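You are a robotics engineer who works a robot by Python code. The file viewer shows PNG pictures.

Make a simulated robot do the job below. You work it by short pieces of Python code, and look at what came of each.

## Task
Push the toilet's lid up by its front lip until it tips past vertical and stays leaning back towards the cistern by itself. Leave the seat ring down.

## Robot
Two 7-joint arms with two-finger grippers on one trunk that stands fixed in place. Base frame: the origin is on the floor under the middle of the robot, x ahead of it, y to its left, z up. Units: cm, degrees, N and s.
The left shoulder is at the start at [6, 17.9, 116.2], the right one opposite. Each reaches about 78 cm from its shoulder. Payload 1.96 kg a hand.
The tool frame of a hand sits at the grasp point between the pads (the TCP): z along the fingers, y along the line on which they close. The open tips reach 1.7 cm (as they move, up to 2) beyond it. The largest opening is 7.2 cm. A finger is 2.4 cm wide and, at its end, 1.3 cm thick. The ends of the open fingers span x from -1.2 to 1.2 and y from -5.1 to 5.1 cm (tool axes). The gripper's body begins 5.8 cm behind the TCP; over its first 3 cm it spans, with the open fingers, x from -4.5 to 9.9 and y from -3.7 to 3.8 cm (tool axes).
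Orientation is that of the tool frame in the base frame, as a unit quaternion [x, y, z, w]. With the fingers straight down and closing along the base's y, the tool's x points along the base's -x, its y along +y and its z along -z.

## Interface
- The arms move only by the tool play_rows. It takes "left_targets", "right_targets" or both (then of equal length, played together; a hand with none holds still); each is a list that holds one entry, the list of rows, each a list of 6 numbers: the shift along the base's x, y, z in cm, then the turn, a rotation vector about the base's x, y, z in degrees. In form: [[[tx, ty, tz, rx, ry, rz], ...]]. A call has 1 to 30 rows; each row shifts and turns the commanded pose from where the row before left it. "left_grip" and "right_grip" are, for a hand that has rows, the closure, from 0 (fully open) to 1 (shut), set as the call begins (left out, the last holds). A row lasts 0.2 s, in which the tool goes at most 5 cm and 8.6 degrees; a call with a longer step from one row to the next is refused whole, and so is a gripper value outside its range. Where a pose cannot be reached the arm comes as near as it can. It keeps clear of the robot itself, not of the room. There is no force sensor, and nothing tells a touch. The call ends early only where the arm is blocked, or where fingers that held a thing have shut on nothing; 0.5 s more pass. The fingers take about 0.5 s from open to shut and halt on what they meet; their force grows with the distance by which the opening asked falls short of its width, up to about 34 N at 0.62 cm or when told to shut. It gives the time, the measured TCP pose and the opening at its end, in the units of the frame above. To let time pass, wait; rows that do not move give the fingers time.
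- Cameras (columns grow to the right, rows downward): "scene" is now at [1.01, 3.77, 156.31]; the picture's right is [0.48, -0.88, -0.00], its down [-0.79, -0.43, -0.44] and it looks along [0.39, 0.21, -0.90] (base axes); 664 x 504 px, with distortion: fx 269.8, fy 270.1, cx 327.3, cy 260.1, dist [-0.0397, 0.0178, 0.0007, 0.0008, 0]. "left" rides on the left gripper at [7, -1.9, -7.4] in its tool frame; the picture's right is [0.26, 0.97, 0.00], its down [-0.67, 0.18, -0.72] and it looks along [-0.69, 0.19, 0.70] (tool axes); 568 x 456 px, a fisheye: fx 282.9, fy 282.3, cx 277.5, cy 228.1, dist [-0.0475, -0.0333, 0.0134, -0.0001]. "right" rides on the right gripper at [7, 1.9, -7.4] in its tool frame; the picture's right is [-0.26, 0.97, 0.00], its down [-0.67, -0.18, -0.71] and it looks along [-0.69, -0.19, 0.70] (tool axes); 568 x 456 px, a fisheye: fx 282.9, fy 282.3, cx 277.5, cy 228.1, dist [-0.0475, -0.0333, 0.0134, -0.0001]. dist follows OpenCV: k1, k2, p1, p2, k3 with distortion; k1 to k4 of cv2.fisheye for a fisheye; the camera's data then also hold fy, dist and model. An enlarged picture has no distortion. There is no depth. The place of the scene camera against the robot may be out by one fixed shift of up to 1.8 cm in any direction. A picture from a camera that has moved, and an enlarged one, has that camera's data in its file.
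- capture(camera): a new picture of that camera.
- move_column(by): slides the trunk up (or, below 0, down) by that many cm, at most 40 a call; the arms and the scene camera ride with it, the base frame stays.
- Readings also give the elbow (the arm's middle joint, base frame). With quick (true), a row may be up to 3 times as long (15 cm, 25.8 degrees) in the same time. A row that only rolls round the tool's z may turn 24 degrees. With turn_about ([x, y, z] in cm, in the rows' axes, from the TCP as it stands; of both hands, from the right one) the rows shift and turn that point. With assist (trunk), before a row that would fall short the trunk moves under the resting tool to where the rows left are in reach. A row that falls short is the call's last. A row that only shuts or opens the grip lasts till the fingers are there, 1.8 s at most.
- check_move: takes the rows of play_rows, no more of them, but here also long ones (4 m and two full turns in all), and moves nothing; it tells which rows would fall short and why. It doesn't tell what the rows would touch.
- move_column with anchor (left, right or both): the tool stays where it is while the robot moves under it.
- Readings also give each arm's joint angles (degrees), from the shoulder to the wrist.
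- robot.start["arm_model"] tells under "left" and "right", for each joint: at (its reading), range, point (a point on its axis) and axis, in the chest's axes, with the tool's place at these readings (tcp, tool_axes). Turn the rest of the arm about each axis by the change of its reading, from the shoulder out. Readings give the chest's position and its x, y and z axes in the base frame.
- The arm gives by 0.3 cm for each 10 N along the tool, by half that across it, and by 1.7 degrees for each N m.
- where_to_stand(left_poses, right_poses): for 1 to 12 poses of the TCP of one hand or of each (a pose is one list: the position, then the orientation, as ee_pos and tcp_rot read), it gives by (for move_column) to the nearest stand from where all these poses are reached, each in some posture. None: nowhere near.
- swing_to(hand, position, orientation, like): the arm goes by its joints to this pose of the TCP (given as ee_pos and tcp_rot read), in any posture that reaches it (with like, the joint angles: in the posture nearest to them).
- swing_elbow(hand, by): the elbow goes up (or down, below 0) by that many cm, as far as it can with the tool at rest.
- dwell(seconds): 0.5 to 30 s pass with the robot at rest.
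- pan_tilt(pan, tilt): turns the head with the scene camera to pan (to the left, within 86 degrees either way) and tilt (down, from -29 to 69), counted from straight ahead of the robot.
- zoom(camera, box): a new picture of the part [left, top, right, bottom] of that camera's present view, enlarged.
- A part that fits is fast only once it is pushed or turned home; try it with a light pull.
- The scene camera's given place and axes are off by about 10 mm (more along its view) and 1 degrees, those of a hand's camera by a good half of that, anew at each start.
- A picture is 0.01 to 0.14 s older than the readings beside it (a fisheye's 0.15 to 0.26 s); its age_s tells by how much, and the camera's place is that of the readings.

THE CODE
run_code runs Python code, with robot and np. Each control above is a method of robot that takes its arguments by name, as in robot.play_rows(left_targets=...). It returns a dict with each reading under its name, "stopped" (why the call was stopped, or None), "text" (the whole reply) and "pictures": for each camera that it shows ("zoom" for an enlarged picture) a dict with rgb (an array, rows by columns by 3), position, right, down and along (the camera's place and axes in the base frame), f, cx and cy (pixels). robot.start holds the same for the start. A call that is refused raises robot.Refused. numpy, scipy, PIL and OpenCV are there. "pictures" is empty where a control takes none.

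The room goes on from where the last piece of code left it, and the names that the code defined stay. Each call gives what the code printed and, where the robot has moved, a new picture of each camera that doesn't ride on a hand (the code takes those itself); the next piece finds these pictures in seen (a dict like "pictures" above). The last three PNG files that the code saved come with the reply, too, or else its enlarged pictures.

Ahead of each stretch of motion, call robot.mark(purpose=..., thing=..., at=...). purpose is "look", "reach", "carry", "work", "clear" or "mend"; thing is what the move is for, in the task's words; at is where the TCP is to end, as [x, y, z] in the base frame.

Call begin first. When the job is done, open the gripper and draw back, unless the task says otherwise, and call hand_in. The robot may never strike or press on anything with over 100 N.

Request:
begin()

```text
The code runs in /workdir/runs/start0.
time_s: 0.0
left_ee_pos: [46.8, 23.99, 105.43]
left_tcp_rot: [0.0, 1.0, -0.001, -0.001]
left_width: 7.21
left_joint angles: [7.8, 22.7, -0.8, 102.8, 0.4, 54.5, -8.8]
left_elbow: [19.57, 19.88, 139.72]
right_ee_pos: [39.2, -8.97, 107.87]
right_tcp_rot: [0.0, 1.0, -0.002, 0.0]
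right_width: 7.19
right_joint angles: [-18.0, 7.4, -3.1, 118.8, 0.4, 53.8, 14.8]
right_elbow: [12.74, -15.78, 142.44]
trunk travel left (down, up): [-70.7, 28.3]
chest position: [0.18, 0.07, 116.12]
chest axes: [[1.0, -0.0002, -0.0016], [0.0002, 1.0, -0.0004], [0.0016, 0.0004, 1.0]]
head pan, tilt: [28.8, 63.6]
at 0 s; pictures: scene
```

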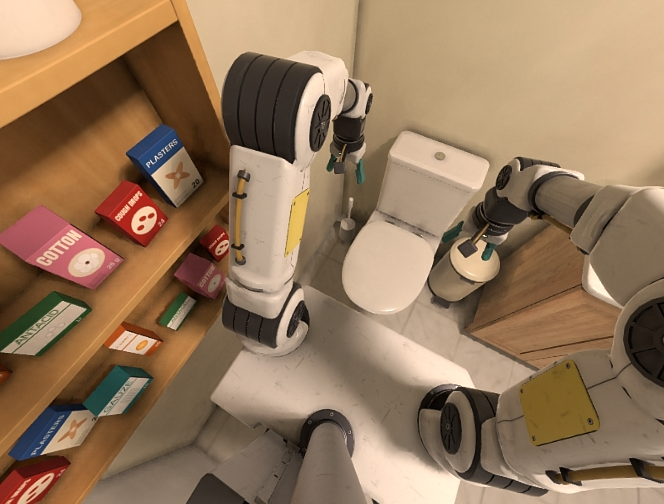

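```python
from PIL import Image
import json
s=robot.start
print({k:v for k,v in s.items() if k not in('pictures','text')})
p=s['pictures']['scene']
print({k:v for k,v in p.items() if k!='rgb'})
z=robot.zoom(camera='scene',box=[310,110,520,330]); Z0=z['pictures']['zoom']
print({k:v for k,v in Z0.items() if k!='rgb'},Z0['rgb'].shape)
Image.fromarray(Z0['rgb']).save('z0.png')
L0=robot.capture(camera='left')['pictures']['left']; R0=robot.capture(camera='right')['pictures']['right']
Image.fromarray(L0['rgb']).save('l0.png');Image.fromarray(R0['rgb']).save('r0.png')
for q in (L0,R0): print({k:v for k,v in q.items() if k!='rgb'})
```

```text
{'stopped': None, 'time_s': 0.0, 'left_ee_pos': [46.8, 23.99, 105.43], 'left_tcp_rot': [0.0, 1.0, -0.001, -0.001], 'left_width': 7.21, 'left_joint angles': [7.8, 22.7, -0.8, 102.8, 0.4, 54.5, -8.8], 'left_elbow': [19.57, 19.88, 139.72], 'right_ee_pos': [39.2, -8.97, 107.87], 'right_tcp_rot': [0.0, 1.0, -0.002, 0.0], 'right_width': 7.19, 'right_joint angles': [-18.0, 7.4, -3.1, 118.8, 0.4, 53.8, 14.8], 'right_elbow': [12.74, -15.78, 142.44], 'trunk travel left (down, up)': [-70.7, 28.3], 'chest position': [0.18, 0.07, 116.12], 'chest axes': [[1.0, -0.0002, -0.0016], [0.0002, 1.0, -0.0004], [0.0016, 0.0004, 1.0]], 'head pan, tilt': [28.8, 63.6], 'arm_model': {'left': {'at': [7.76, 22.66, -0.83, 102.79, 0.39, 54.51, -8.76], 'range': [[-129.0, 129.0], [-18.0, 155.0], [-147.0, 147.0], [2.0, 147.0], [-164.0, 164.0], [-115.0, 55.0], [-172.0, 172.0]], 'point': [[5.83, 17.81, -9.94], [5.81, 17.81, 0.06], [8.89, 18.23, 7.53], [19.23, 19.68, 23.66], [29.28, 21.21, 20.68], [46.45, 23.85, 8.36], [46.46, 23.86, 1.36]], 'axis': [[-0.0016, -0.0004, 1.0], [-0.135, 0.9908, 0.0002], [-0.3803, -0.0517, -0.9234], [-0.1482, 0.9889, 0.0057], [-0.8061, -0.1242, 0.5786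], [-0.1522, 0.9884, 0.0001], [-0.0023, -0.0005, 1.0]], 'slides': [False, False, False, False, False, False, False], 'tcp': [46.49, 23.86, -10.44], 'tool_axes': [[-1.0, 0.0001, -0.0023], [0.0001, 1.0, 0.0005], [0.0023, 0.0005, -1.0]]}, 'right': {'at': [-18.03, 7.37, -3.05, 118.77, 0.4, 53.82, 14.76], 'range': [[-129.0, 129.0], [-18.0, 155.0], [-147.0, 147.0], [2.0, 147.0], [-164.0, 164.0], [-115.0, 55.0], [-172.0, 172.0]], 'point': [[5.83, -17.9, -9.96], [5.81, -17.9, 0.04], [6.78, -17.58, 8.07], [12.37, -15.96, 26.38], [22.16, -13.35, 23.28], [38.82, -8.98, 10.76], [38.84, -8.98, 3.76]], 'axis': [[0.0016, 0.0004, -1.0], [-0.3095, 0.9509, -0.0001], [0.1204, 0.0393, 0.992], [-0.2589, 0.9659, -0.0069], [0.7822, 0.2054, -0.5882], [-0.2549, 0.967, -0.0012], [0.0028, -0.0005, -1.0]], 'slides': [False, False, False, False, False, False, False], 'tcp': [38.87, -8.99, -8.04], 'tool_axes': [[-1.0, -0.0002, -0.0028], [-0.0002, 1.0, -0.0005], [0.0028, -0.0005, -1.0]]}}}
{'position': array([  1.01,   3.77, 156.31]), 'right': array([ 4.820e-01, -8.762e-01, -4.000e-04]), 'down': array([-0.7857, -0.432 , -0.4429]), 'along': array([ 0.3878,  0.2138, -0.8966]), 'f': 269.8, 'cx': 327.3, 'cy': 260.1, 'fy': 270.1, 'dist': array([-0.0397,  0.0178,  0.0007,  0.0008,  0.    ]), 'model': 'radial', 'age_s': 0.038}
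{'position': array([  1.01,   3.77, 156.31]), 'right': array([ 4.820e-01, -8.762e-01, -4.000e-04]), 'down': array([-0.7857, -0.432 , -0.4429]), 'along': array([ 0.3878,  0.2138, -0.8966]), 'f': 607.3, 'cx': 130.4, 'cy': 344.8, 'age_s': 0.038} (504, 664, 3)
{'position': array([ 39.86,  22.03, 112.87]), 'right': array([-2.622e-01,  9.650e-01, -9.000e-04]), 'down': array([0.6742, 0.1839, 0.7153]), 'along': array([ 0.6904,  0.1869, -0.6988]), 'f': 282.9, 'cx': 277.5, 'cy': 228.1, 'fy': 282.3, 'dist': array([-0.0475, -0.0333,  0.0134, -0.0001]), 'model': 'fisheye', 'age_s': 0.243}
{'position': array([ 32.18,  -6.95, 115.38]), 'right': array([ 0.2619,  0.9651, -0.0016]), 'down': array([ 0.6753, -0.1821,  0.7146]), 'along': array([ 0.6894, -0.1882, -0.6995]), 'f': 282.9, 'cx': 277.5, 'cy': 228.1, 'fy': 282.3, 'dist': array([-0.0475, -0.0333,  0.0134, -0.0001]), 'model': 'fisheye', 'age_s': 0.247}
at 0 s; pictures: z0.png, l0.png, r0.png
```

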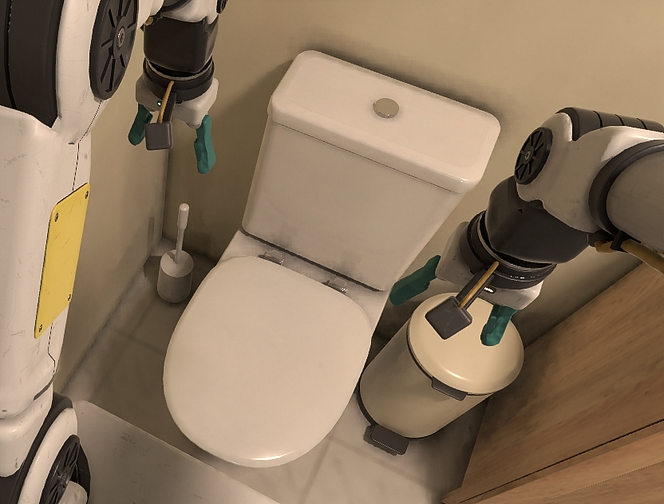

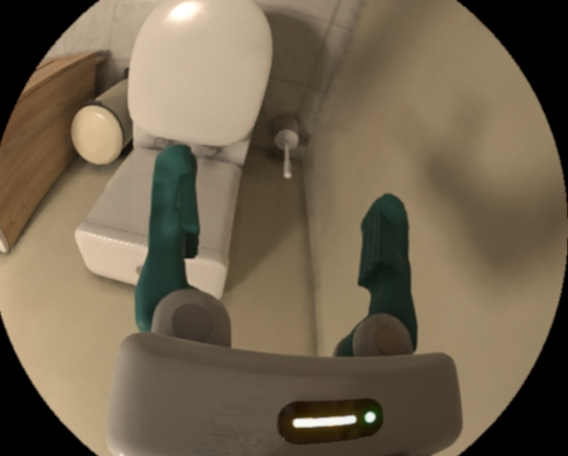

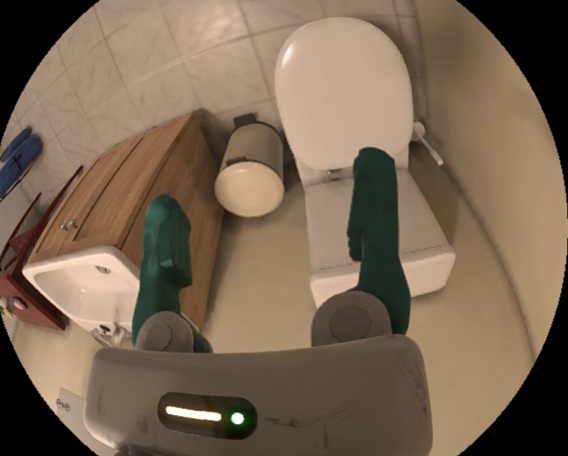

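```python
def zoom(cam,box,name):
    q=robot.zoom(camera=cam,box=box)['pictures']['zoom']
    Image.fromarray(q['rgb']).save(name); print(name,{k:v for k,v in q.items() if k!='rgb'},q['rgb'].shape); return q
Z1=zoom('scene',[325,195,465,325],'z1.png')
ZL=zoom('left',[90,0,310,180],'zl.png')
ZR=zoom('right',[240,0,460,200],'zr.png')
```

```text
z1.png {'position': array([  1.01,   3.77, 156.31]), 'right': array([ 4.820e-01, -8.762e-01, -4.000e-04]), 'down': array([-0.7857, -0.432 , -0.4429]), 'along': array([ 0.3878,  0.2138, -0.8966]), 'f': 1037.5, 'cx': 68.9, 'cy': 252.7, 'age_s': 0.038} (504, 664, 3)
zl.png {'position': array([ 39.86,  22.03, 112.87]), 'right': array([-2.622e-01,  9.650e-01, -9.000e-04]), 'down': array([0.6742, 0.1839, 0.7153]), 'along': array([ 0.6904,  0.1869, -0.6988]), 'f': 246.2, 'cx': 527.9, 'cy': 527.9, 'age_s': 0.243} (568, 568, 3)
zr.png {'position': array([ 32.18,  -6.95, 115.38]), 'right': array([ 0.2619,  0.9651, -0.0016]), 'down': array([ 0.6753, -0.1821,  0.7146]), 'along': array([ 0.6894, -0.1882, -0.6995]), 'f': 243.5, 'cx': 45.6, 'cy': 522.0, 'age_s': 0.247} (568, 568, 3)
at 0 s; pictures: z1.png, zl.png, zr.png
```

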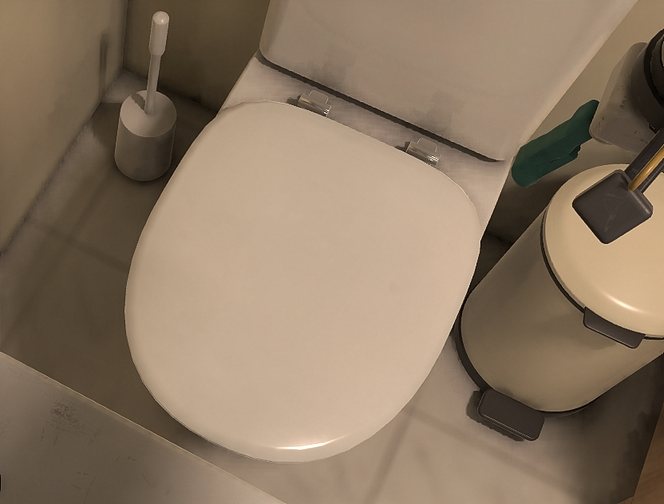

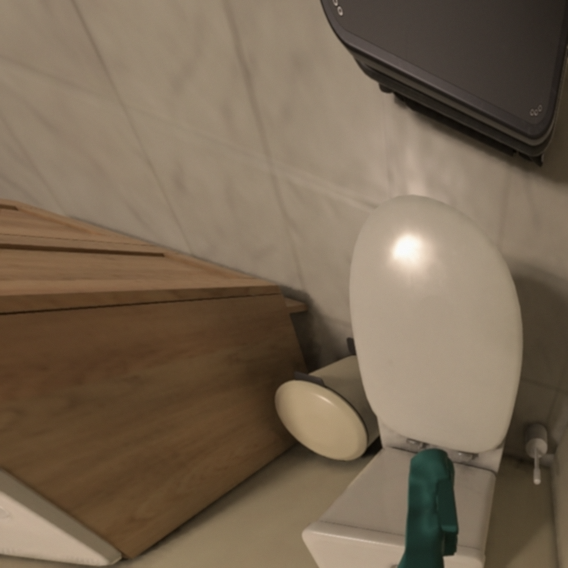

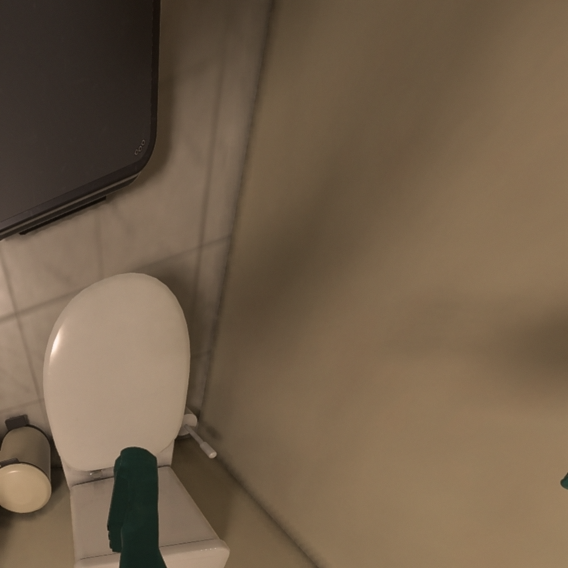

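```python
import cv2
from scipy.spatial.transform import Rotation as Rot
def ray(c,u,v):
    K=np.array([[c['f'],0,c['cx']],[0,c.get('fy',c['f']),c['cy']],[0,0,1.]])
    pt=np.array([[[u,v]]],float)
    if c.get('model')=='fisheye': x,y=cv2.fisheye.undistortPoints(pt,K,np.array(c['dist'],float))[0,0]
    elif 'dist' in c: x,y=cv2.undistortPoints(pt,K,np.array(c['dist'],float))[0,0]
    else: x,y=(u-c['cx'])/c['f'],(v-c['cy'])/c['f']
    d=x*np.array(c['right'])+y*np.array(c['down'])+np.array(c['along']); return np.array(c['position'],float),d/np.linalg.norm(d)
def proj(c,P):
    P=np.atleast_2d(np.array(P,float))-c['position']; Q=np.c_[P@c['right'],P@c['down'],P@c['along']]
    K=np.array([[c['f'],0,c['cx']],[0,c.get('fy',c['f']),c['cy']],[0,0,1.]])
    if c.get('model')=='fisheye': return cv2.fisheye.projectPoints(Q[None],np.zeros(3),np.zeros(3),K,np.array(c['dist'],float))[0][0]
    return cv2.projectPoints(Q,np.zeros(3),np.zeros(3),K,np.array(c.get('dist',np.zeros(5)),float))[0][:,0]
def tri(*obs):
    A=np.zeros((3,3));b=np.zeros(3);rs=[ray(*o) for o in obs]
    for o,d in rs:
        M=np.eye(3)-np.outer(d,d);A+=M;b+=M@o
    P=np.linalg.solve(A,b);return P.round(2),[round(float(np.linalg.norm(np.cross(P-o,d))),2) for o,d in rs]
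def onz(c,u,v,z):
    o,d=ray(c,u,v);return (o+d*(z-o[2])/d[2]).round(2)
print('hingeR',tri((Z1,424,152),(ZL,417,444),(ZR,98,473)))
print('hingeL',tri((Z1,314,102),(ZL,463,455)))
print('button',tri((Z0,386,107),(L0,140,270)))
print('brush top',tri((Z0,184,206),(L0,287.5,176),(R0,441,163)))
def ortho(c,z,x0=25,x1=115,y0=-30,y1=45,k=8):
    xs=np.arange(x1,x0,-1/k);ys=np.arange(y1,y0,-1/k)
    X,Y=np.meshgrid(xs,ys,indexing='ij');P=np.c_[X.ravel(),Y.ravel(),np.full(X.size,z)]
    uv=proj(c,P).reshape(X.shape+(2,)).astype(np.float32)
    im=cv2.remap(np.ascontiguousarray(c['rgb']),uv[...,0],uv[...,1],cv2.INTER_LINEAR)
    for x in range(int(np.ceil(x0/10)*10),x1,10):
        r=int((x1-x)*k);cv2.line(im,(0,r),(im.shape[1],r),(0,120,255),1);cv2.putText(im,str(x),(2,r-2),0,.4,(255,255,0))
    for y in range(int(np.ceil(y0/10)*10),y1,10):
        r=int((y1-y)*k);cv2.line(im,(r,0),(r,im.shape[0]),(0,120,255),1);cv2.putText(im,str(y),(r+2,12),0,.4,(255,255,0))
    return im
Image.fromarray(np.hstack([ortho(c,44,k=6) for c in (Z1,ZL,R0)])).save('o.png')
```

```text
hingeR (array([84.85, -1.95, 41.63]), [0.56, 1.09, 0.53])
hingeL (array([80.34, 13.05, 48.14]), [0.63, 0.63])
button (array([94.1 ,  4.93, 80.41]), [0.8, 0.8])
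brush top (array([91.13, 38.78, 37.66]), [0.68, 1.0, 0.37])
at 0 s; pictures: o.png
```

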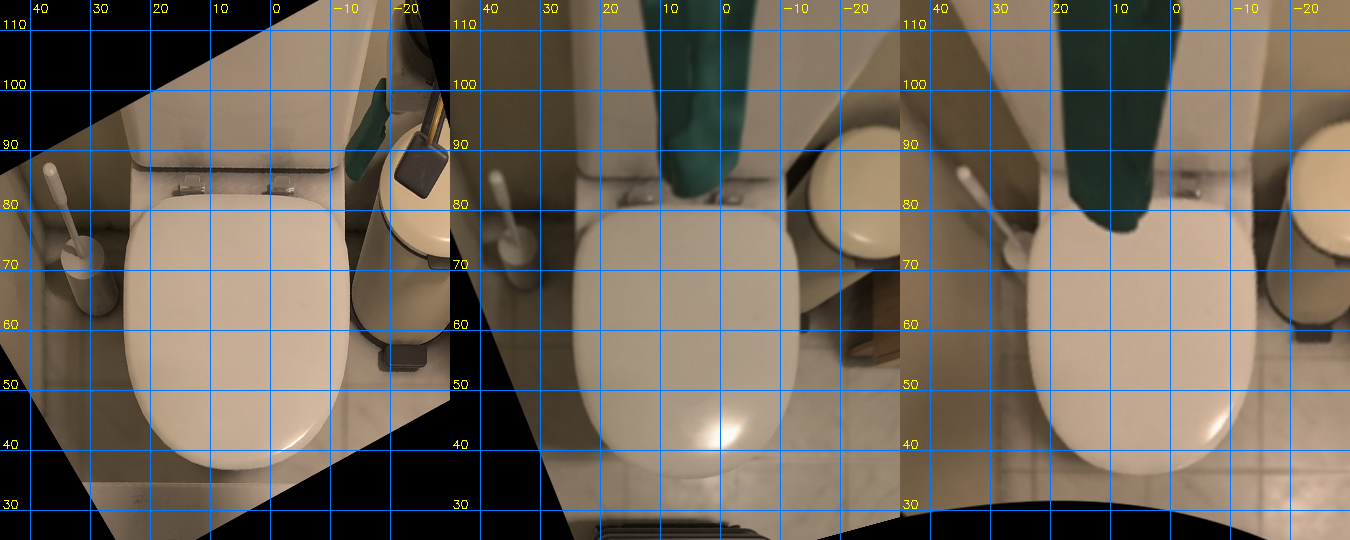

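```python
S0=robot.start['pictures']['scene']
print('left wall floor',onz(Z1,0,255,0),onz(Z1,123,70,0))
print('base corner mark',tri((ZL,536,111),(ZR,140,147)))
print('base edge',[onz(ZL,u,v,z) for u,v in((540,160),(400,100),(535,137),(350,45)) for z in (20,30)])
def ori(yaw,pitch,roll=0):
    # fingers along yaw, pitched down by pitch; camera below at roll 0
    R0_=Rot.from_matrix(np.array([[0,0,1],[0,1,0],[-1,0,0.]]))
    return Rot.from_euler('ZYX',[yaw,pitch,roll],degrees=True)*R0_
def pose(p,R): return [float(v) for v in list(p)+list(R.as_quat())]
for yaw in (0,-20,-35,-50,-70):
  for pitch in (0,15,30):
    R=ori(yaw,pitch); tip=np.array([37,7,42.]); p=tip-2*R.apply([0,0,1]); p0=p-5*R.apply([0,0,1])
    r=robot.where_to_stand(left_poses=[pose(p0,R),pose(p,R)])
    r2=robot.where_to_stand(left_poses=[pose(p0,R),pose(p,R),pose([82,8,86],ori(-7,0))])
    print(yaw,pitch,r['text'][:150].replace('\n',' '),'|',r2['text'][:100].replace('\n',' '))
q=zoom('scene',[0,200,400,504],'a.png')
```

```text
left wall floor [62.67 50.97 -0.  ] [106.27  50.39   0.  ]
base corner mark (array([18.66, 17.43, 22.17]), [0.65, 0.65])
base edge [array([22.53, 19.9 , 20.  ]), array([24.39, 20.13, 30.  ]), array([23.35, -8.3 , 20.  ]), array([25.13, -5.03, 30.  ]), array([20.24, 18.12, 20.  ]), array([22.35, 18.54, 30.  ]), array([ 20.3 , -16.47,  20.  ]), array([ 22.41, -12.33,  30.  ])]
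0 0 by: -40.0 | by: None
0 15 by: -30.0 | by: None
0 30 by: -30.0 | by: None
-20 0 by: -40.0 | by: None
-20 15 by: -30.0 | by: None
-20 30 by: -20.0 | by: None
-35 0 by: -30.0 | by: None
-35 15 by: -30.0 | by: None
-35 30 by: -20.0 | by: None
-50 0 by: -40.0 | by: None
-50 15 by: -30.0 | by: None
-50 30 by: -30.0 | by: None
-70 0 by: -40.0 | by: None
-70 15 by: -30.0 | by: None
-70 30 by: -30.0 | by: None
a.png {'position': array([  1.01,   3.77, 156.31]), 'right': array([ 4.820e-01, -8.762e-01, -4.000e-04]), 'down': array([-0.7857, -0.432 , -0.4429]), 'along': array([ 0.3878,  0.2138, -0.8966]), 'f': 438.5, 'cx': 543.5, 'cy': 100.0, 'age_s': 0.038} (504, 664, 3)
at 0 s; pictures: scene, a.png
```

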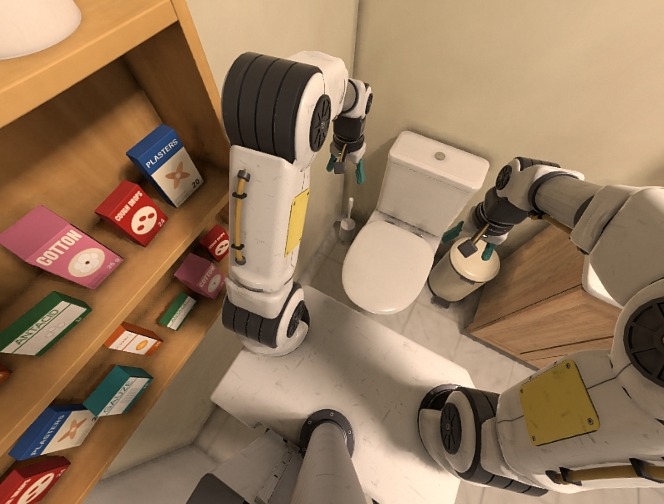

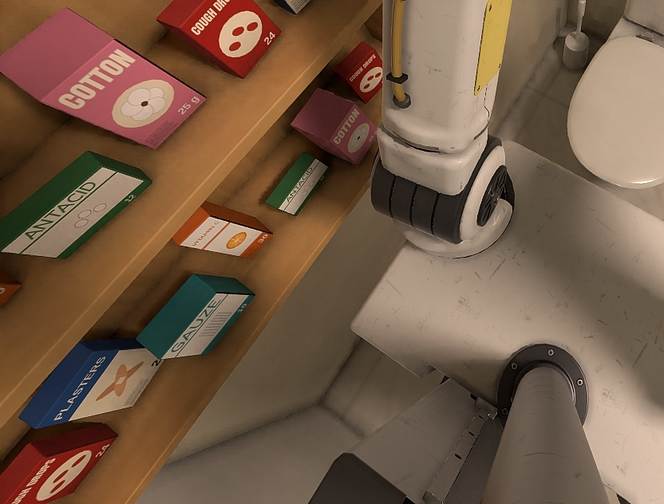

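```python
from scipy.optimize import least_squares, minimize
AM=robot.start['arm_model']
def fk(q,h='left',chest=(0.18,0.07,116.12)):
    m=AM[h];R=np.eye(3);t=np.zeros(3);pts=[]
    for i in range(7):
        p=np.array(m['point'][i]);a=np.array(m['axis'][i]);a=a/np.linalg.norm(a)
        pts.append(R@p+t+chest)
        Ri=Rot.from_rotvec(a*np.radians(q[i]-m['at'][i])).as_matrix()
        t=R@(p-Ri@p)+t;R=R@Ri
    return R@np.array(m['tcp'])+t+chest,R@np.array(m['tool_axes']).T,np.array(pts)
lo,hi=np.array(AM['left']['range']).T
def ik(p,R,q0,h='left',chest=(0.18,0.07,86.12),w=0.002):
    def f(q):
        pp,RR,_=fk(q,h,chest);return np.r_[pp-p,20*(Rot.from_matrix(RR)*R.inv()).as_rotvec(),w*(q-q0)]
    r=least_squares(f,np.clip(q0,lo+.01,hi-.01),bounds=(lo,hi));return r.x,np.linalg.norm(r.fun[:6])
for j4 in (2,5,10,15,20,30,40):
    p,R,pts=fk([0,90,0,j4,0,0,0]);print(j4,np.linalg.norm(pts[5]-pts[1]).round(2),p.round(1))
for x in (78,79,80,81,82,83):
    print(x,[robot.where_to_stand(left_poses=[pose([x,y,86],ori(np.degrees(np.arctan2(y-17.9,x-6)),0))])['text'] for y in (6,9,12)])
def ony(c,u,v,y):
    o,d=ray(c,u,v);return (o+d*(y-o[1])/d[1]).round(2)
print([ony(S0,*uv,50.5) for uv in ((127,58),(0,135))])
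for y in (35,38,40): print(y,[ony(S0,*uv,y) for uv in ((177,23),(0,125),(228,172),(0,445),(222,318),(80,504))])
```

```text
2 58.42 [ 83.2  17.9 114.5]
5 58.55 [ 83.2  17.9 111.9]
10 58.69 [ 82.9  17.9 107.5]
15 58.71 [ 82.3  17.9 103.2]
20 58.62 [81.3 17.9 98.9]
30 58.12 [78.1 17.9 90.8]
40 57.17 [73.6 17.9 83.3]
78 ['by: -30.0', 'by: -30.0', 'by: -30.0']
79 ['by: -30.0', 'by: -30.0', 'by: -30.0']
80 ['by: None', 'by: -30.0', 'by: -30.0']
81 ['by: None', 'by: None', 'by: None']
82 ['by: None', 'by: None', 'by: None']
83 ['by: None', 'by: None', 'by: None']
[array([ 25.04,  50.5 , 134.88]), array([  6.09,  50.5 , 134.93])]
35 [array([ 24.2 ,  35.  , 142.23]), array([  4.99,  35.  , 142.51]), array([ 22.42,  35.  , 121.94]), array([-22.49,  35.  , 118.43]), array([ 2.93, 35.  , 89.72]), array([-37.43,  35.  ,  92.3 ])]
38 [array([ 26.43,  38.  , 140.88]), array([  5.37,  38.  , 141.18]), array([ 24.47,  38.  , 118.64]), array([-24.75,  38.  , 114.79]), array([ 3.11, 38.  , 83.33]), array([-41.12,  38.  ,  86.15])]
40 [array([ 27.91,  40.  , 139.98]), array([  5.62,  40.  , 140.3 ]), array([ 25.84,  40.  , 116.44]), array([-26.26,  40.  , 112.36]), array([ 3.23, 40.  , 79.06]), array([-43.58,  40.  ,  82.05])]
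at 0 s; pictures: scene
```

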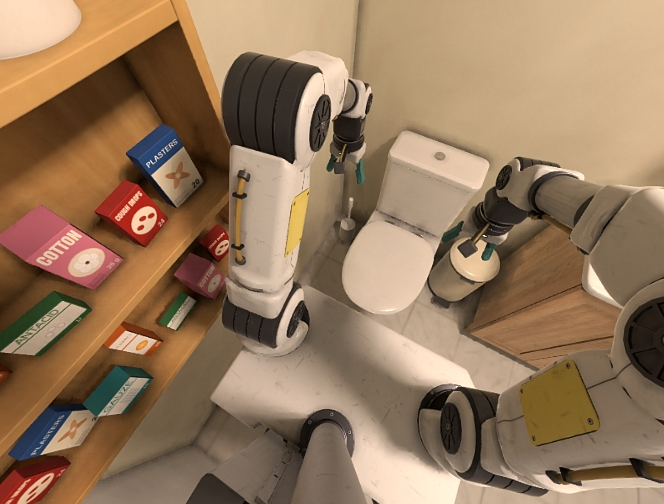

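```python
for dz in (-30,-34):
  for yaw0,p0 in ((-35,10),(-40,0)):
    ch=(0.18,0.07,116.12+dz);q=np.array([0,100,0,110,0,-90,0.]);print(dz,yaw0,p0)
    for th in (-1,0,10,20,30,40,50,60,70,80,90,93):
        t=max(th,0);r=45.5 if th>=0 else 52
        f=np.clip((t-25)/65,0,1);R=ori(yaw0+(-8-yaw0)*f,p0*(1-np.clip(t/30,0,1))-5*f)
        tip=np.array([82.5-r*np.cos(np.radians(t)),7,43+r*np.sin(np.radians(t))])
        q,e=ik(tip-2*R.apply([0,0,1]),R,q,chest=ch);print(th,q.round(0),round(e,2),fk(q,chest=ch)[2][3].round(0))
```

```text
-30 -35 10
-1 [  -8.  111.   -3.  107.  -29. -115.  -15.] 0.0 [30. 15. 73.]
0 [  -6.  105.   -4.  102.  -29. -106.   -9.] 0.0 [31. 15. 76.]
10 [  -7.   91.   -5.  118.  -31. -111.  -10.] 0.0 [33. 15. 82.]
20 [  -7.   76.   -6.  130.  -32. -112.   -8.] 0.0 [33. 15. 89.]
30 [  -7.   61.   -6.  136.  -30. -107.   -4.] 0.0 [31. 15. 97.]
40 [ -7.  44.  -4. 138. -25. -94.   2.] 0.0 [ 27.  16. 103.]
50 [ -7.  34.  -3. 133. -20. -80.   6.] 0.0 [ 24.  16. 107.]
60 [ -8.  31.  -2. 121. -16. -66.   8.] 0.0 [ 23.  16. 108.]
70 [ -9.  36.  -2. 104. -11. -54.   9.] 0.0 [ 24.  15. 106.]
80 [ -9.  46.  -3.  81.  -7. -42.   7.] 0.0 [ 27.  14. 103.]
90 [-10.  66.  -4.  45.   1. -25.   3.] 0.0 [32. 14. 94.]
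93 [ -8.  82.  -4.  14.   1. -11.   4.] 0.2 [33. 14. 86.]
-30 -40 0
-1 [   4.  116.   -3.   97.  -49. -115.  -22.] 0.0 [29. 20. 71.]
0 [   5.  111.   -2.   91.  -47. -107.  -15.] 0.0 [30. 20. 73.]
10 [   4.   95.   -2.  111.  -48. -110.  -17.] 0.0 [33. 20. 81.]
20 [   4.   78.   -2.  126.  -47. -108.  -15.] 0.0 [33. 20. 89.]
30 [   4.   60.   -0.  135.  -43. -101.   -9.] 0.0 [31. 20. 97.]
40 [  5.  44.   3. 137. -35. -91.  -2.] 0.0 [ 27.  19. 103.]
50 [  4.  34.   6. 132. -27. -78.   3.] 0.0 [ 24.  19. 107.]
60 [  2.  32.   8. 121. -21. -65.   6.] 0.0 [ 23.  18. 107.]
70 [  0.  36.   8. 104. -15. -53.   5.] 0.0 [ 25.  17. 106.]
80 [ -3.  46.   7.  81.  -9. -41.   2.] 0.0 [ 28.  16. 102.]
90 [ -6.  66.   5.  45.  -0. -25.  -4.] 0.0 [32. 15. 94.]
93 [ -7.  82.   4.  14.  -3. -11.  -1.] 0.2 [33. 14. 86.]
-34 -35 10
-1 [  -2.  103.   -2.  117.  -36. -115.  -21.] 0.0 [31. 17. 73.]
0 [  -1.   97.   -2.  112.  -35. -105.  -15.] 0.0 [32. 18. 76.]
10 [  -1.   83.   -2.  127.  -36. -109.  -15.] 0.0 [33. 17. 82.]
20 [  -1.   66.   -3.  137.  -37. -107.  -12.] 0.0 [32. 18. 90.]
30 [   0.   50.   -1.  142.  -34. -101.   -6.] 0.0 [29. 18. 97.]
40 [ -0.  34.   2. 142. -27. -87.   1.] 0.0 [ 24.  18. 103.]
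50 [ -1.  25.   3. 135. -21. -72.   6.] 0.0 [ 20.  17. 105.]
60 [ -2.  24.   4. 122. -17. -59.   8.] 0.0 [ 20.  17. 105.]
70 [ -4.  30.   4. 104. -13. -48.   7.] 0.0 [ 22.  17. 104.]
80 [ -6.  42.   3.  81.  -7. -37.   5.] 0.0 [ 26.  16. 100.]
90 [ -8.  62.  -0.  44.   0. -21.  -0.] 0.0 [31. 14. 92.]
93 [-8. 78. -0. 14. -2. -7.  2.] 0.37 [33. 14. 84.]
-34 -40 0
-1 [   8.  109.   -2.  108.  -54. -115.  -27.] 0.0 [30. 21. 70.]
0 [   8.  103.   -0.  102.  -51. -107.  -19.] 0.0 [31. 22. 73.]
10 [   8.   87.   -0.  121.  -52. -108.  -21.] 0.0 [33. 22. 80.]
20 [   8.   68.    0.  133.  -50. -104.  -17.] 0.0 [32. 22. 89.]
30 [  9.  50.   3. 141. -45. -96.  -9.] 0.0 [29. 21. 97.]
40 [  9.  34.   7. 141. -35. -85.  -0.] 0.0 [ 24.  20. 103.]
50 [  7.  25.  10. 134. -28. -71.   6.] 0.0 [ 21.  19. 105.]
60 [  5.  25.  11. 121. -22. -59.   8.] 0.0 [ 20.  19. 105.]
70 [  3.  31.  11. 104. -16. -48.   6.] 0.0 [ 23.  18. 104.]
80 [ -1.  42.   9.  81.  -9. -36.   2.] 0.0 [ 27.  17. 100.]
90 [ -6.  62.   5.  44.   0. -21.  -5.] 0.0 [31. 15. 92.]
93 [-7. 78.  5. 14. -2. -7. -3.] 0.37 [33. 14. 84.]
at 0 s; pictures: none, as the robot has not moved
```

```python
robot.mark(purpose='reach',thing="front lip of the toilet's lid",at=[46.8,24,75.4])
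st=robot.move_column(by=-30);print(st['text'])
S1=robot.capture(camera='scene')['pictures']['scene']
L1=robot.capture(camera='left')['pictures']['left']; R1=robot.capture(camera='right')['pictures']['right']
Image.fromarray(np.hstack([L1['rgb'],R1['rgb']])).save('h.png')
Z2=zoom('scene',[330,50,560,300],'z2.png')
```

```text
time_s: 4.1
left_ee_pos: [46.95, 23.84, 75.52]
left_tcp_rot: [0.0, 1.0, -0.001, -0.001]
left_width: 7.21
left_joint angles: [7.8, 22.6, -0.8, 102.7, 0.4, 54.7, -8.7]
left_elbow: [19.49, 19.58, 109.76]
right_ee_pos: [39.25, -9.01, 77.93]
right_tcp_rot: [0.0, 1.0, -0.002, -0.001]
right_width: 7.19
right_joint angles: [-17.9, 7.4, -2.9, 118.7, 0.4, 53.9, 14.8]
right_elbow: [12.71, -15.73, 112.52]
trunk travel left (down, up): [-40.7, 58.3]
chest position: [0.17, 0.02, 86.12]
chest axes: [[1.0, 0.0, -0.0017], [0.0, 1.0, -0.0004], [0.0017, 0.0004, 1.0]]
head pan, tilt: [28.8, 63.6]
z2.png {'position': array([  0.97,   3.76, 126.33]), 'right': array([ 4.822e-01, -8.761e-01, -5.000e-04]), 'down': array([-0.7856, -0.4322, -0.4428]), 'along': array([ 0.3877,  0.2139, -0.8966]), 'f': 533.6, 'cx': 94.6, 'cy': 424.2, 'age_s': 0.024} (504, 664, 3)
at 4 s; pictures: scene, h.png, z2.png
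```

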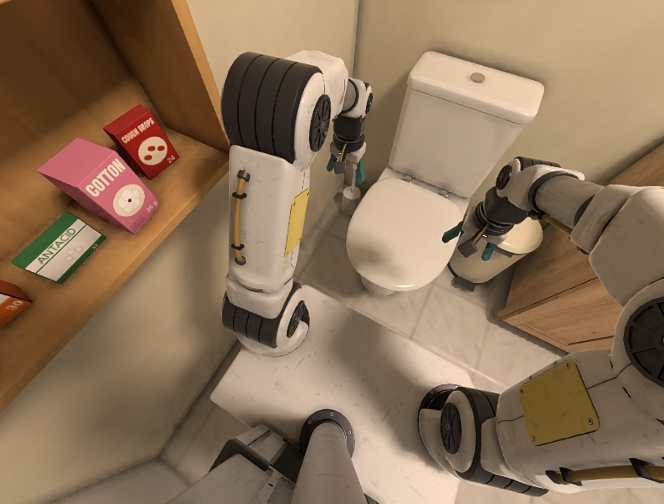

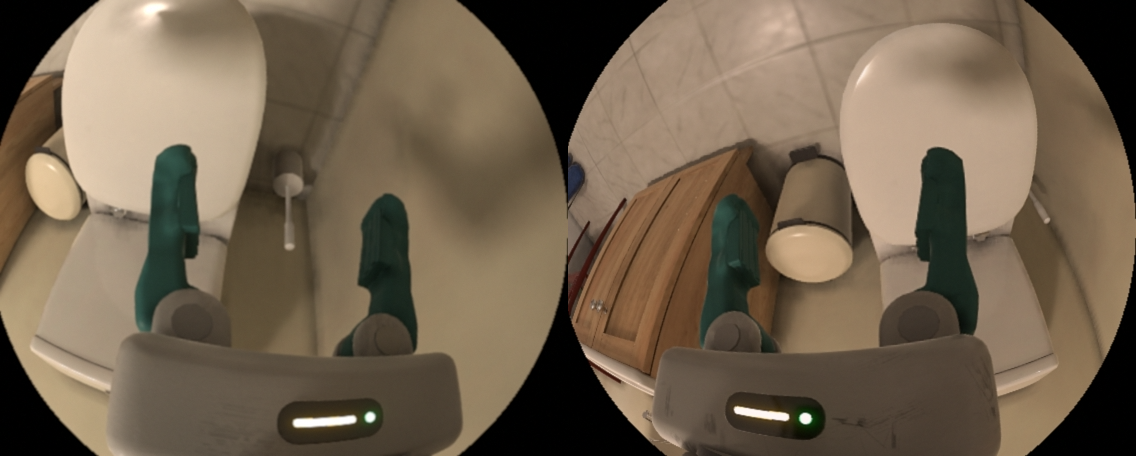

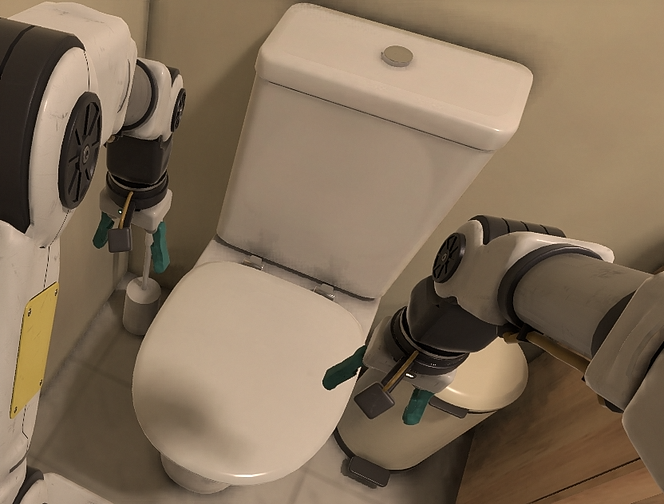

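```python
Z3=zoom('scene',[345,235,445,305],'z3.png')
Z4=zoom('scene',[380,155,480,225],'z4.png')
print('button',tri((Z0,386,107),(Z2,397,55)))
print('hingeR',tri((Z1,424,152),(Z2,326,291)),tri((ZL,417,444),(L1,119,213)))
print('hingeL',tri((Z1,314,102),(Z2,255,262)))
Image.fromarray(np.vstack([np.hstack([ortho(c,44,x0=28,x1=92,y0=-20,y1=30,k=8) for c in cs]) for cs in ((Z1,ZL,R0),(Z2,L1,R1))])).save('o.png')
```

```text
z3.png {'position': array([  0.97,   3.76, 126.33]), 'right': array([ 4.822e-01, -8.761e-01, -5.000e-04]), 'down': array([-0.7856, -0.4322, -0.4428]), 'along': array([ 0.3877,  0.2139, -0.8966]), 'f': 1778.8, 'cx': -117.0, 'cy': 186.6, 'age_s': 0.024} (504, 664, 3)
z4.png {'position': array([  0.97,   3.76, 126.33]), 'right': array([ 4.822e-01, -8.761e-01, -5.000e-04]), 'down': array([-0.7856, -0.4322, -0.4428]), 'along': array([ 0.3877,  0.2139, -0.8966]), 'f': 1755.2, 'cx': -343.4, 'cy': 713.2, 'age_s': 0.024} (504, 664, 3)
button (array([96.25,  5.17, 79.62]), [0.11, 0.11])
hingeR (array([83.04, -2.12, 44.96]), [0.13, 0.13]) (array([81.29, -0.44, 45.25]), [0.21, 0.21])
hingeL (array([83.67, 12.82, 44.61]), [0.28, 0.28])
at 4 s; pictures: z3.png, z4.png, o.png
```

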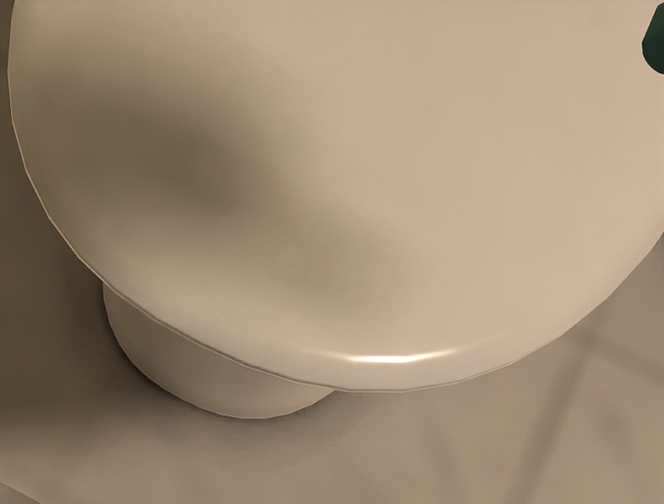

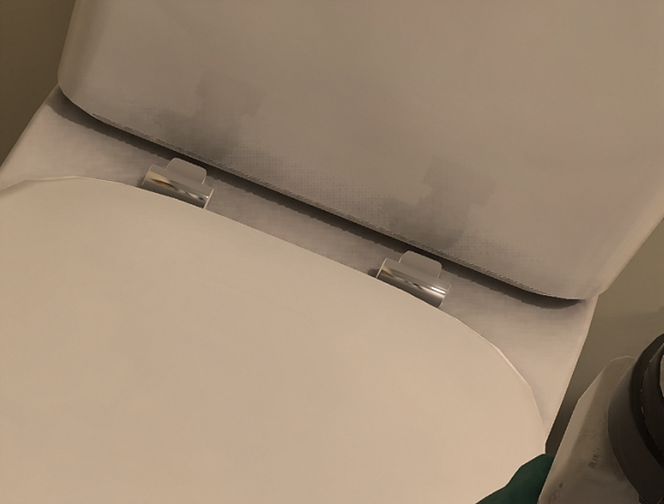

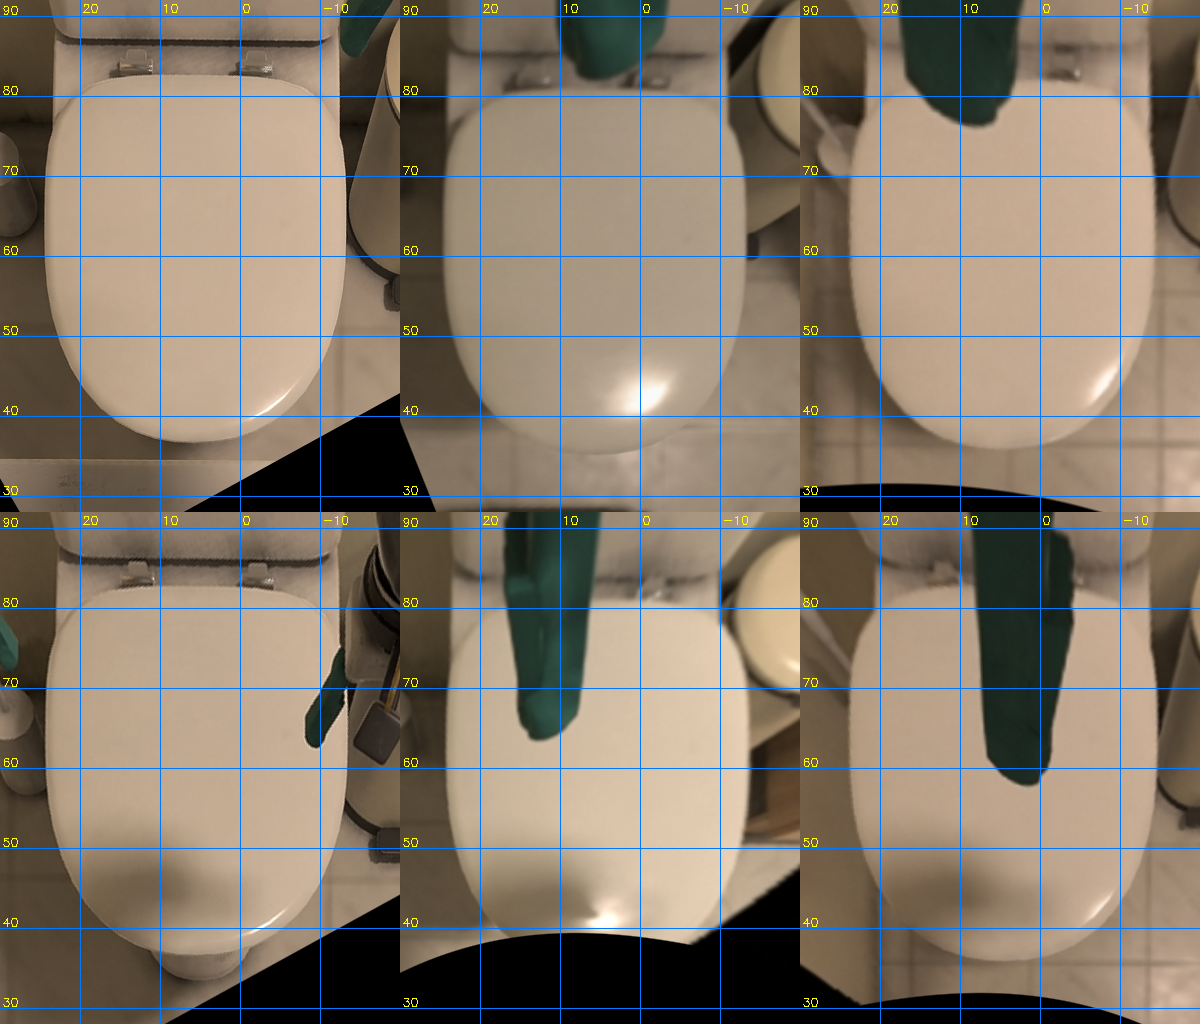

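```python
def cur(st,h='left'): return np.array(st[h+'_ee_pos']),Rot.from_quat(st[h+'_tcp_rot'])
def rows_of(p0,R0_,poses):
    out=[]
    for p,R in poses:
        out.append([float(v) for v in np.r_[np.array(p)-p0,(R*R0_.inv()).as_rotvec(degrees=True)]]);p0=np.array(p);R0_=R
    return out
p0,Ra=cur(st);Rb=ori(-35,8);p1=np.array([29.6,10,42.3]);c1=np.array([31,12,60.])
N=16;dr=(Rb*Ra.inv()).as_rotvec();poses=[]
for i in range(1,N+1):
    u=i/N;t=0.5*u+0.5*(3*u*u-2*u**3)
    poses.append(((1-t)**2*p0+2*t*(1-t)*c1+t*t*p1,Rot.from_rotvec(dr*t)*Ra))
rows=rows_of(p0,Ra,poses);print(np.linalg.norm(np.array(rows)[:,:3],axis=1).max(),np.linalg.norm(np.array(rows)[:,3:],axis=1).max())
q=np.array(st['left_joint angles'])
for p,R in poses:
    q,e=ik(p,R,q);print(p.round(1),q.round(0),round(e,2),fk(q,chest=(0.18,0.07,86.12))[2][[3,5]].round(0).tolist())
print(robot.check_move(left_targets=[rows])['text'])
```

```text
3.2057019504842645 6.853382191837046
[45.8 23.  74.4] [  8.  21.   0. 108.   2.  48. -10.] 0.0 [[19.0, 20.0, 110.0], [45.0, 23.0, 93.0]]
[44.4 21.9 72.9] [  9.  18.   1. 116.   4.  40. -13.] 0.0 [[17.0, 20.0, 111.0], [42.0, 23.0, 92.0]]
[42.8 20.7 71.1] [ 11.  16.   4. 124.   8.  30. -18.] 0.0 [[16.0, 20.0, 111.0], [39.0, 22.0, 90.0]]
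[41.1 19.4 69.1] [ 16.  15.  10. 132.  16.  19. -27.] 0.0 [[16.0, 20.0, 111.0], [36.0, 21.0, 87.0]]
[39.3 18.1 66.9] [ 37.  18.  31. 140.  20.   5. -36.] 0.0 [[16.0, 23.0, 111.0], [33.0, 21.0, 84.0]]
[37.7 16.8 64.5] [ 51.  27.  44. 146.  11. -10. -35.] 0.0 [[17.0, 28.0, 109.0], [29.0, 20.0, 81.0]]
[36.1 15.6 62. ] [ 56.  41.  45. 147.   6. -22. -43.] 1.2 [[19.0, 33.0, 105.0], [28.0, 20.0, 77.0]]
[34.6 14.5 59.5] [ 63.  59.  43. 147.  -5. -33. -54.] 1.81 [[19.0, 39.0, 98.0], [25.0, 20.0, 73.0]]
[33.4 13.4 56.9] [ 69.  74.  36. 147. -20. -43. -62.] 1.02 [[17.0, 42.0, 91.0], [22.0, 20.0, 69.0]]
[32.3 12.6 54.3] [ 71.  84.  28. 145. -35. -48. -63.] 0.0 [[16.0, 43.0, 86.0], [19.0, 20.0, 65.0]]
[31.4 11.8 51.8] [ 73.  92.  22. 138. -51. -50. -60.] 0.0 [[15.0, 43.0, 82.0], [17.0, 20.0, 61.0]]
[30.8 11.2 49.4] [ 72.  98.  18. 131. -64. -52. -55.] 0.0 [[15.0, 43.0, 79.0], [16.0, 20.0, 57.0]]
[30.3 10.8 47.2] [ 71. 104.  15. 123. -75. -56. -50.] 0.0 [[15.0, 42.0, 76.0], [15.0, 20.0, 53.0]]
[29.9 10.4 45.3] [ 69. 109.  13. 115. -83. -60. -45.] 0.0 [[15.0, 40.0, 74.0], [15.0, 20.0, 50.0]]
[29.7 10.2 43.6] [ 68. 113.  11. 108. -88. -63. -41.] 0.0 [[15.0, 39.0, 72.0], [14.0, 21.0, 47.0]]
[29.6 10.  42.3] [ 67. 117.  11. 102. -92. -66. -39.] 0.0 [[16.0, 38.0, 71.0], [14.0, 21.0, 45.0]]
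left hand would fall short: row 7, 8, 9, 10, 11, 12 (row 7: joint 4 at its end (1 is at the shoulder); short by 2.9 cm and 6.0 degrees; another posture of the arm reaches the last pose; with assist the robot looks for a place from which the rows are in reach)
at 4 s; pictures: scene
```

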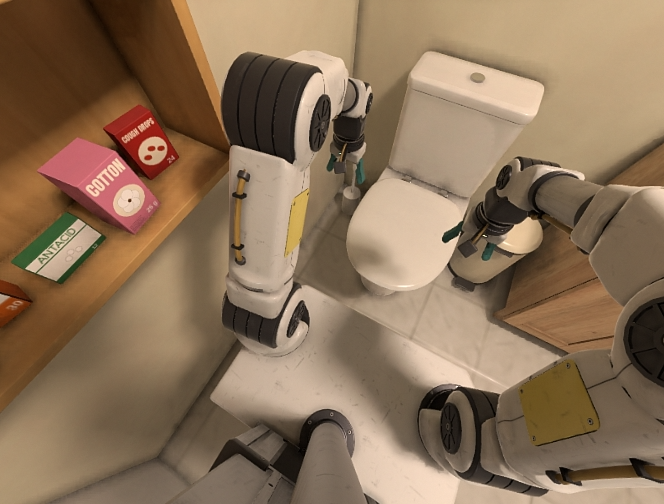

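```python
CH=(0.17,0.02,86.12)
def ik_el(p,R,q0,ye=18,w=0.02):
    def f(q):
        pp,RR,pts=fk(q,'left',CH);return np.r_[pp-p,20*(Rot.from_matrix(RR)*R.inv()).as_rotvec(),w*(pts[3][1]-ye),0.0005*(q-q0)]
    r=least_squares(f,np.clip(q0,lo+.01,hi-.01),bounds=(lo,hi));return r.x,np.linalg.norm(r.fun[:6])
ang=np.radians(np.arange(-90,91,3));outl=np.c_[59-23.3*np.cos(ang)**0.9,5.4+19.3*np.sign(ang)*np.abs(np.sin(ang))**0.9]
poly=np.vstack([outl,[[83,24.7],[83,-13.9]]]).astype(np.float32)
gp=np.array([[x,y,z] for x in(-1.2,1.2) for y in(-1.4,1.4) for z in(2,)]+[[x,y,z] for x in(-4.5,9.9) for y in(-3.8,3.8) for z in(-5.8,-8.8)])
def clear(p,R):
    out=[]
    for g in R.apply(gp)+p:
        d=max(0,-cv2.pointPolygonTest(poly,(float(g[0]),float(g[1])),True));out.append(np.hypot(d,max(0,g[2]-47)))
    return round(min(out),1)
q0=np.array(st['left_joint angles'])
for yaw,pit,p1 in ((-45,15,[31,11,42.5]),(-55,10,[31.5,12,42.5])):
    qb,e=ik_el(np.array(p1),ori(yaw,pit),np.array([0,110,0,100,-40,-105,-10.]));print(yaw,pit,qb.round(0),e)
    for t in np.linspace(0,1,11):
        p,R,pts=fk(q0+(qb-q0)*t,chest=CH);print('  ',p.round(1),pts[[3,5]].round(0).tolist(),clear(p,Rot.from_matrix(R)))
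```

```text
-45 15 [  -1.  106.  -10.  105.  -44. -105.  -14.] 9.441067889975017e-06
   [46.7 23.9 75.8] [[19.0, 20.0, 110.0], [47.0, 24.0, 95.0]] 26.8
   [49.6 25.4 69.8] [[23.0, 20.0, 108.0], [47.0, 24.0, 88.0]] 20.6
   [51.7 26.1 64.2] [[26.0, 20.0, 105.0], [47.0, 24.0, 82.0]] 14.8
   [53.  25.9 58.9] [[28.0, 20.0, 102.0], [46.0, 24.0, 76.0]] 9.4
   [53.2 24.8 54. ] [[30.0, 20.0, 98.0], [44.0, 23.0, 70.0]] 4.4
   [52.2 22.8 49.7] [[32.0, 20.0, 95.0], [41.0, 23.0, 65.0]] 0.1
   [50.  20.2 46.1] [[33.0, 19.0, 91.0], [38.0, 23.0, 60.0]] 0.0
   [46.5 17.3 43.5] [[33.0, 19.0, 87.0], [34.0, 23.0, 56.0]] 0.0
   [42.  14.5 41.9] [[33.0, 19.0, 83.0], [29.0, 23.0, 52.0]] 0.0
   [36.7 12.3 41.6] [[32.0, 18.0, 79.0], [24.0, 23.0, 49.0]] 0.0
   [31.  11.  42.5] [[31.0, 18.0, 76.0], [18.0, 24.0, 47.0]] 2.6
-55 10 [  -2.  109.  -16.   97.  -52. -108.  -10.] 1.4870865520913436e-05
   [46.7 23.9 75.8] [[19.0, 20.0, 110.0], [47.0, 24.0, 95.0]] 26.8
   [50.1 26.  70. ] [[23.0, 20.0, 107.0], [48.0, 24.0, 89.0]] 20.8
   [52.8 27.3 64.7] [[26.0, 20.0, 105.0], [48.0, 24.0, 83.0]] 15.4
   [54.6 27.5 59.6] [[28.0, 20.0, 102.0], [47.0, 25.0, 76.0]] 10.3
   [55.3 26.6 54.8] [[30.0, 20.0, 98.0], [45.0, 25.0, 71.0]] 5.4
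   [54.6 24.5 50.5] [[32.0, 20.0, 94.0], [43.0, 25.0, 65.0]] 0.8
   [52.5 21.7 46.8] [[33.0, 19.0, 90.0], [40.0, 25.0, 60.0]] 0.0
   [48.9 18.6 43.9] [[33.0, 19.0, 86.0], [36.0, 25.0, 55.0]] 0.0
   [43.8 15.5 42.1] [[33.0, 19.0, 82.0], [31.0, 26.0, 51.0]] 0.0
   [37.9 13.2 41.6] [[32.0, 18.0, 78.0], [26.0, 26.0, 48.0]] 0.0
   [31.5 12.  42.5] [[30.0, 18.0, 74.0], [21.0, 27.0, 46.0]] 2.4
at 4 s; pictures: none, as the robot has not moved
```

```python
Rb=ori(-45,12);p1=np.array([30.5,10.5,42.5]);dr=(Rb*Ra.inv()).as_rotvec();sh=np.array([6,17.9,86.2])
def mk(c1,g,N=17):
    ps=[]
    for i in range(1,N+1):
        u=i/N;t=0.5*u+0.5*(3*u*u-2*u**3)
        ps.append(((1-t)**2*p0+2*t*(1-t)*np.array(c1)+t*t*p1,Rot.from_rotvec(dr*t**g)*Ra))
    return ps
for c1 in ([38,15,59],[37,14,58],[36,15,57],[37,17,57],[39,17,59]):
  for g in (1,1.2,1.4):
    ps=mk(c1,g);print(c1,g,min(np.linalg.norm(p-18.8*R.apply([0,0,1])-sh) for p,R in ps).round(1),[clear(*a) for a in ps[8:]])
poses=mk([38,16,58],1.2);rows=rows_of(p0,Ra,poses);print(np.linalg.norm(np.array(rows)[:,:3],axis=1).max(),np.linalg.norm(np.array(rows)[:,3:],axis=1).max())
q=q0
for p,R in poses:
    q,e=ik(p,R,q);print(p.round(1),q.round(0),round(e,2),fk(q,chest=CH)[2][[3,5]].round(0).tolist())
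print(robot.check_move(left_targets=[rows])['text'])
```

```text
[38, 15, 59] 1 26.1 [np.float64(8.3), np.float64(6.0), np.float64(3.8), np.float64(2.0), np.float64(1.7), np.float64(1.3), np.float64(2.0), np.float64(2.5), np.float64(3.0)]
[38, 15, 59] 1.2 26.1 [np.float64(8.3), np.float64(6.0), np.float64(3.8), np.float64(2.0), np.float64(1.8), np.float64(1.3), np.float64(1.9), np.float64(2.5), np.float64(3.0)]
[38, 15, 59] 1.4 26.4 [np.float64(8.3), np.float64(6.0), np.float64(3.8), np.float64(2.1), np.float64(1.7), np.float64(1.3), np.float64(1.9), np.float64(2.5), np.float64(3.0)]
[37, 14, 58] 1 25.9 [np.float64(7.8), np.float64(5.6), np.float64(3.5), np.float64(1.9), np.float64(1.7), np.float64(1.5), np.float64(2.1), np.float64(2.6), np.float64(3.0)]
[37, 14, 58] 1.2 25.9 [np.float64(7.8), np.float64(5.5), np.float64(3.5), np.float64(2.0), np.float64(1.6), np.float64(1.5), np.float64(2.0), np.float64(2.6), np.float64(3.0)]
[37, 14, 58] 1.4 26.1 [np.float64(7.8), np.float64(5.5), np.float64(3.5), np.float64(2.0), np.float64(1.5), np.float64(1.5), np.float64(2.0), np.float64(2.6), np.float64(3.0)]
[36, 15, 57] 1 25.8 [np.float64(7.4), np.float64(5.2), np.float64(3.3), np.float64(2.1), np.float64(1.7), np.float64(1.7), np.float64(2.2), np.float64(2.7), np.float64(3.0)]
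[36, 15, 57] 1.2 25.8 [np.float64(7.4), np.float64(5.2), np.float64(3.3), np.float64(2.2), np.float64(1.6), np.float64(1.7), np.float64(2.2), np.float64(2.7), np.float64(3.0)]
[36, 15, 57] 1.4 26.0 [np.float64(7.5), np.float64(5.3), np.float64(3.4), np.float64(2.3), np.float64(1.5), np.float64(1.7), np.float64(2.2), np.float64(2.7), np.float64(3.0)]
[37, 17, 57] 1 26.4 [np.float64(7.4), np.float64(5.2), np.float64(3.3), np.float64(2.0), np.float64(1.6), np.float64(1.6), np.float64(2.2), np.float64(2.6), np.float64(3.0)]
[37, 17, 57] 1.2 26.4 [np.float64(7.5), np.float64(5.2), np.float64(3.3), np.float64(2.2), np.float64(1.5), np.float64(1.6), np.float64(2.2), np.float64(2.6), np.float64(3.0)]
[37, 17, 57] 1.4 26.6 [np.float64(7.5), np.float64(5.3), np.float64(3.4), np.float64(2.3), np.float64(1.5), np.float64(1.6), np.float64(2.1), np.float64(2.6), np.float64(3.0)]
[39, 17, 59] 1 26.7 [np.float64(8.3), np.float64(6.0), np.float64(3.8), np.float64(2.0), np.float64(1.6), np.float64(1.2), np.float64(1.9), np.float64(2.5), np.float64(3.0)]
[39, 17, 59] 1.2 26.7 [np.float64(8.3), np.float64(6.0), np.float64(3.8), np.float64(2.0), np.float64(1.7), np.float64(1.2), np.float64(1.9), np.float64(2.5), np.float64(3.0)]
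[39, 17, 59] 1.4 26.9 [np.float64(8.3), np.float64(6.0), np.float64(3.8), np.float64(2.1), np.float64(1.6), np.float64(1.2), np.float64(1.9), np.float64(2.5), np.float64(3.0)]
2.8916430775284967 6.905322476720065
[46.3 23.3 74.3] [  8.  23.  -0. 105.   1.  51.  -9.] 0.0 [[19.0, 20.0, 110.0], [46.0, 23.0, 93.0]]
[45.6 22.6 72.8] [  8.  22.   1. 110.   3.  45. -11.] 0.0 [[19.0, 20.0, 110.0], [44.0, 23.0, 92.0]]
[44.7 21.8 71. ] [ 10.  21.   2. 115.   5.  38. -14.] 0.0 [[19.0, 20.0, 110.0], [43.0, 23.0, 90.0]]
[43.6 21.  69. ] [ 12.  21.   5. 121.   8.  29. -20.] 0.0 [[19.0, 20.0, 110.0], [41.0, 22.0, 87.0]]
[42.5 20.  66.8] [ 19.  22.  11. 127.  13.  19. -28.] 0.0 [[19.0, 21.0, 110.0], [38.0, 22.0, 85.0]]
[41.4 19.1 64.5] [ 31.  26.  24. 132.  15.   8. -35.] 0.0 [[19.0, 24.0, 109.0], [36.0, 22.0, 82.0]]
[40.2 18.1 62.1] [ 44.  34.  35. 137.   9.  -4. -38.] 0.0 [[20.0, 28.0, 107.0], [33.0, 22.0, 79.0]]
[39.  17.1 59.7] [ 51.  44.  38. 140.  -1. -15. -40.] 0.0 [[21.0, 33.0, 104.0], [30.0, 22.0, 76.0]]
[37.8 16.1 57.3] [ 55.  55.  37. 141. -12. -25. -43.] 0.0 [[21.0, 36.0, 100.0], [28.0, 22.0, 72.0]]
[36.6 15.2 54.9] [ 59.  66.  34. 140. -24. -32. -47.] 0.0 [[21.0, 39.0, 95.0], [26.0, 22.0, 68.0]]
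[35.4 14.3 52.6] [ 63.  76.  30. 137. -37. -36. -48.] 0.0 [[20.0, 41.0, 90.0], [24.0, 23.0, 65.0]]
[34.4 13.4 50.4] [ 65.  84.  25. 132. -52. -39. -47.] 0.0 [[19.0, 42.0, 86.0], [22.0, 23.0, 61.0]]
[33.4 12.6 48.4] [ 66.  91.  21. 126. -66. -42. -44.] 0.0 [[18.0, 42.0, 82.0], [21.0, 23.0, 57.0]]
[32.5 12.  46.5] [ 66.  97.  18. 120. -77. -46. -39.] 0.0 [[18.0, 41.0, 80.0], [19.0, 23.0, 54.0]]
[31.7 11.4 44.9] [ 64. 102.  15. 114. -85. -51. -36.] 0.0 [[18.0, 41.0, 77.0], [19.0, 23.0, 51.0]]
[31.  10.9 43.6] [ 63. 106.  14. 108. -91. -55. -34.] 0.0 [[18.0, 40.0, 75.0], [18.0, 23.0, 48.0]]
[30.5 10.5 42.5] [ 62. 110.  12. 103. -95. -59. -32.] 0.0 [[18.0, 39.0, 74.0], [17.0, 23.0, 46.0]]
every row is in reach
at 4 s; pictures: scene
```

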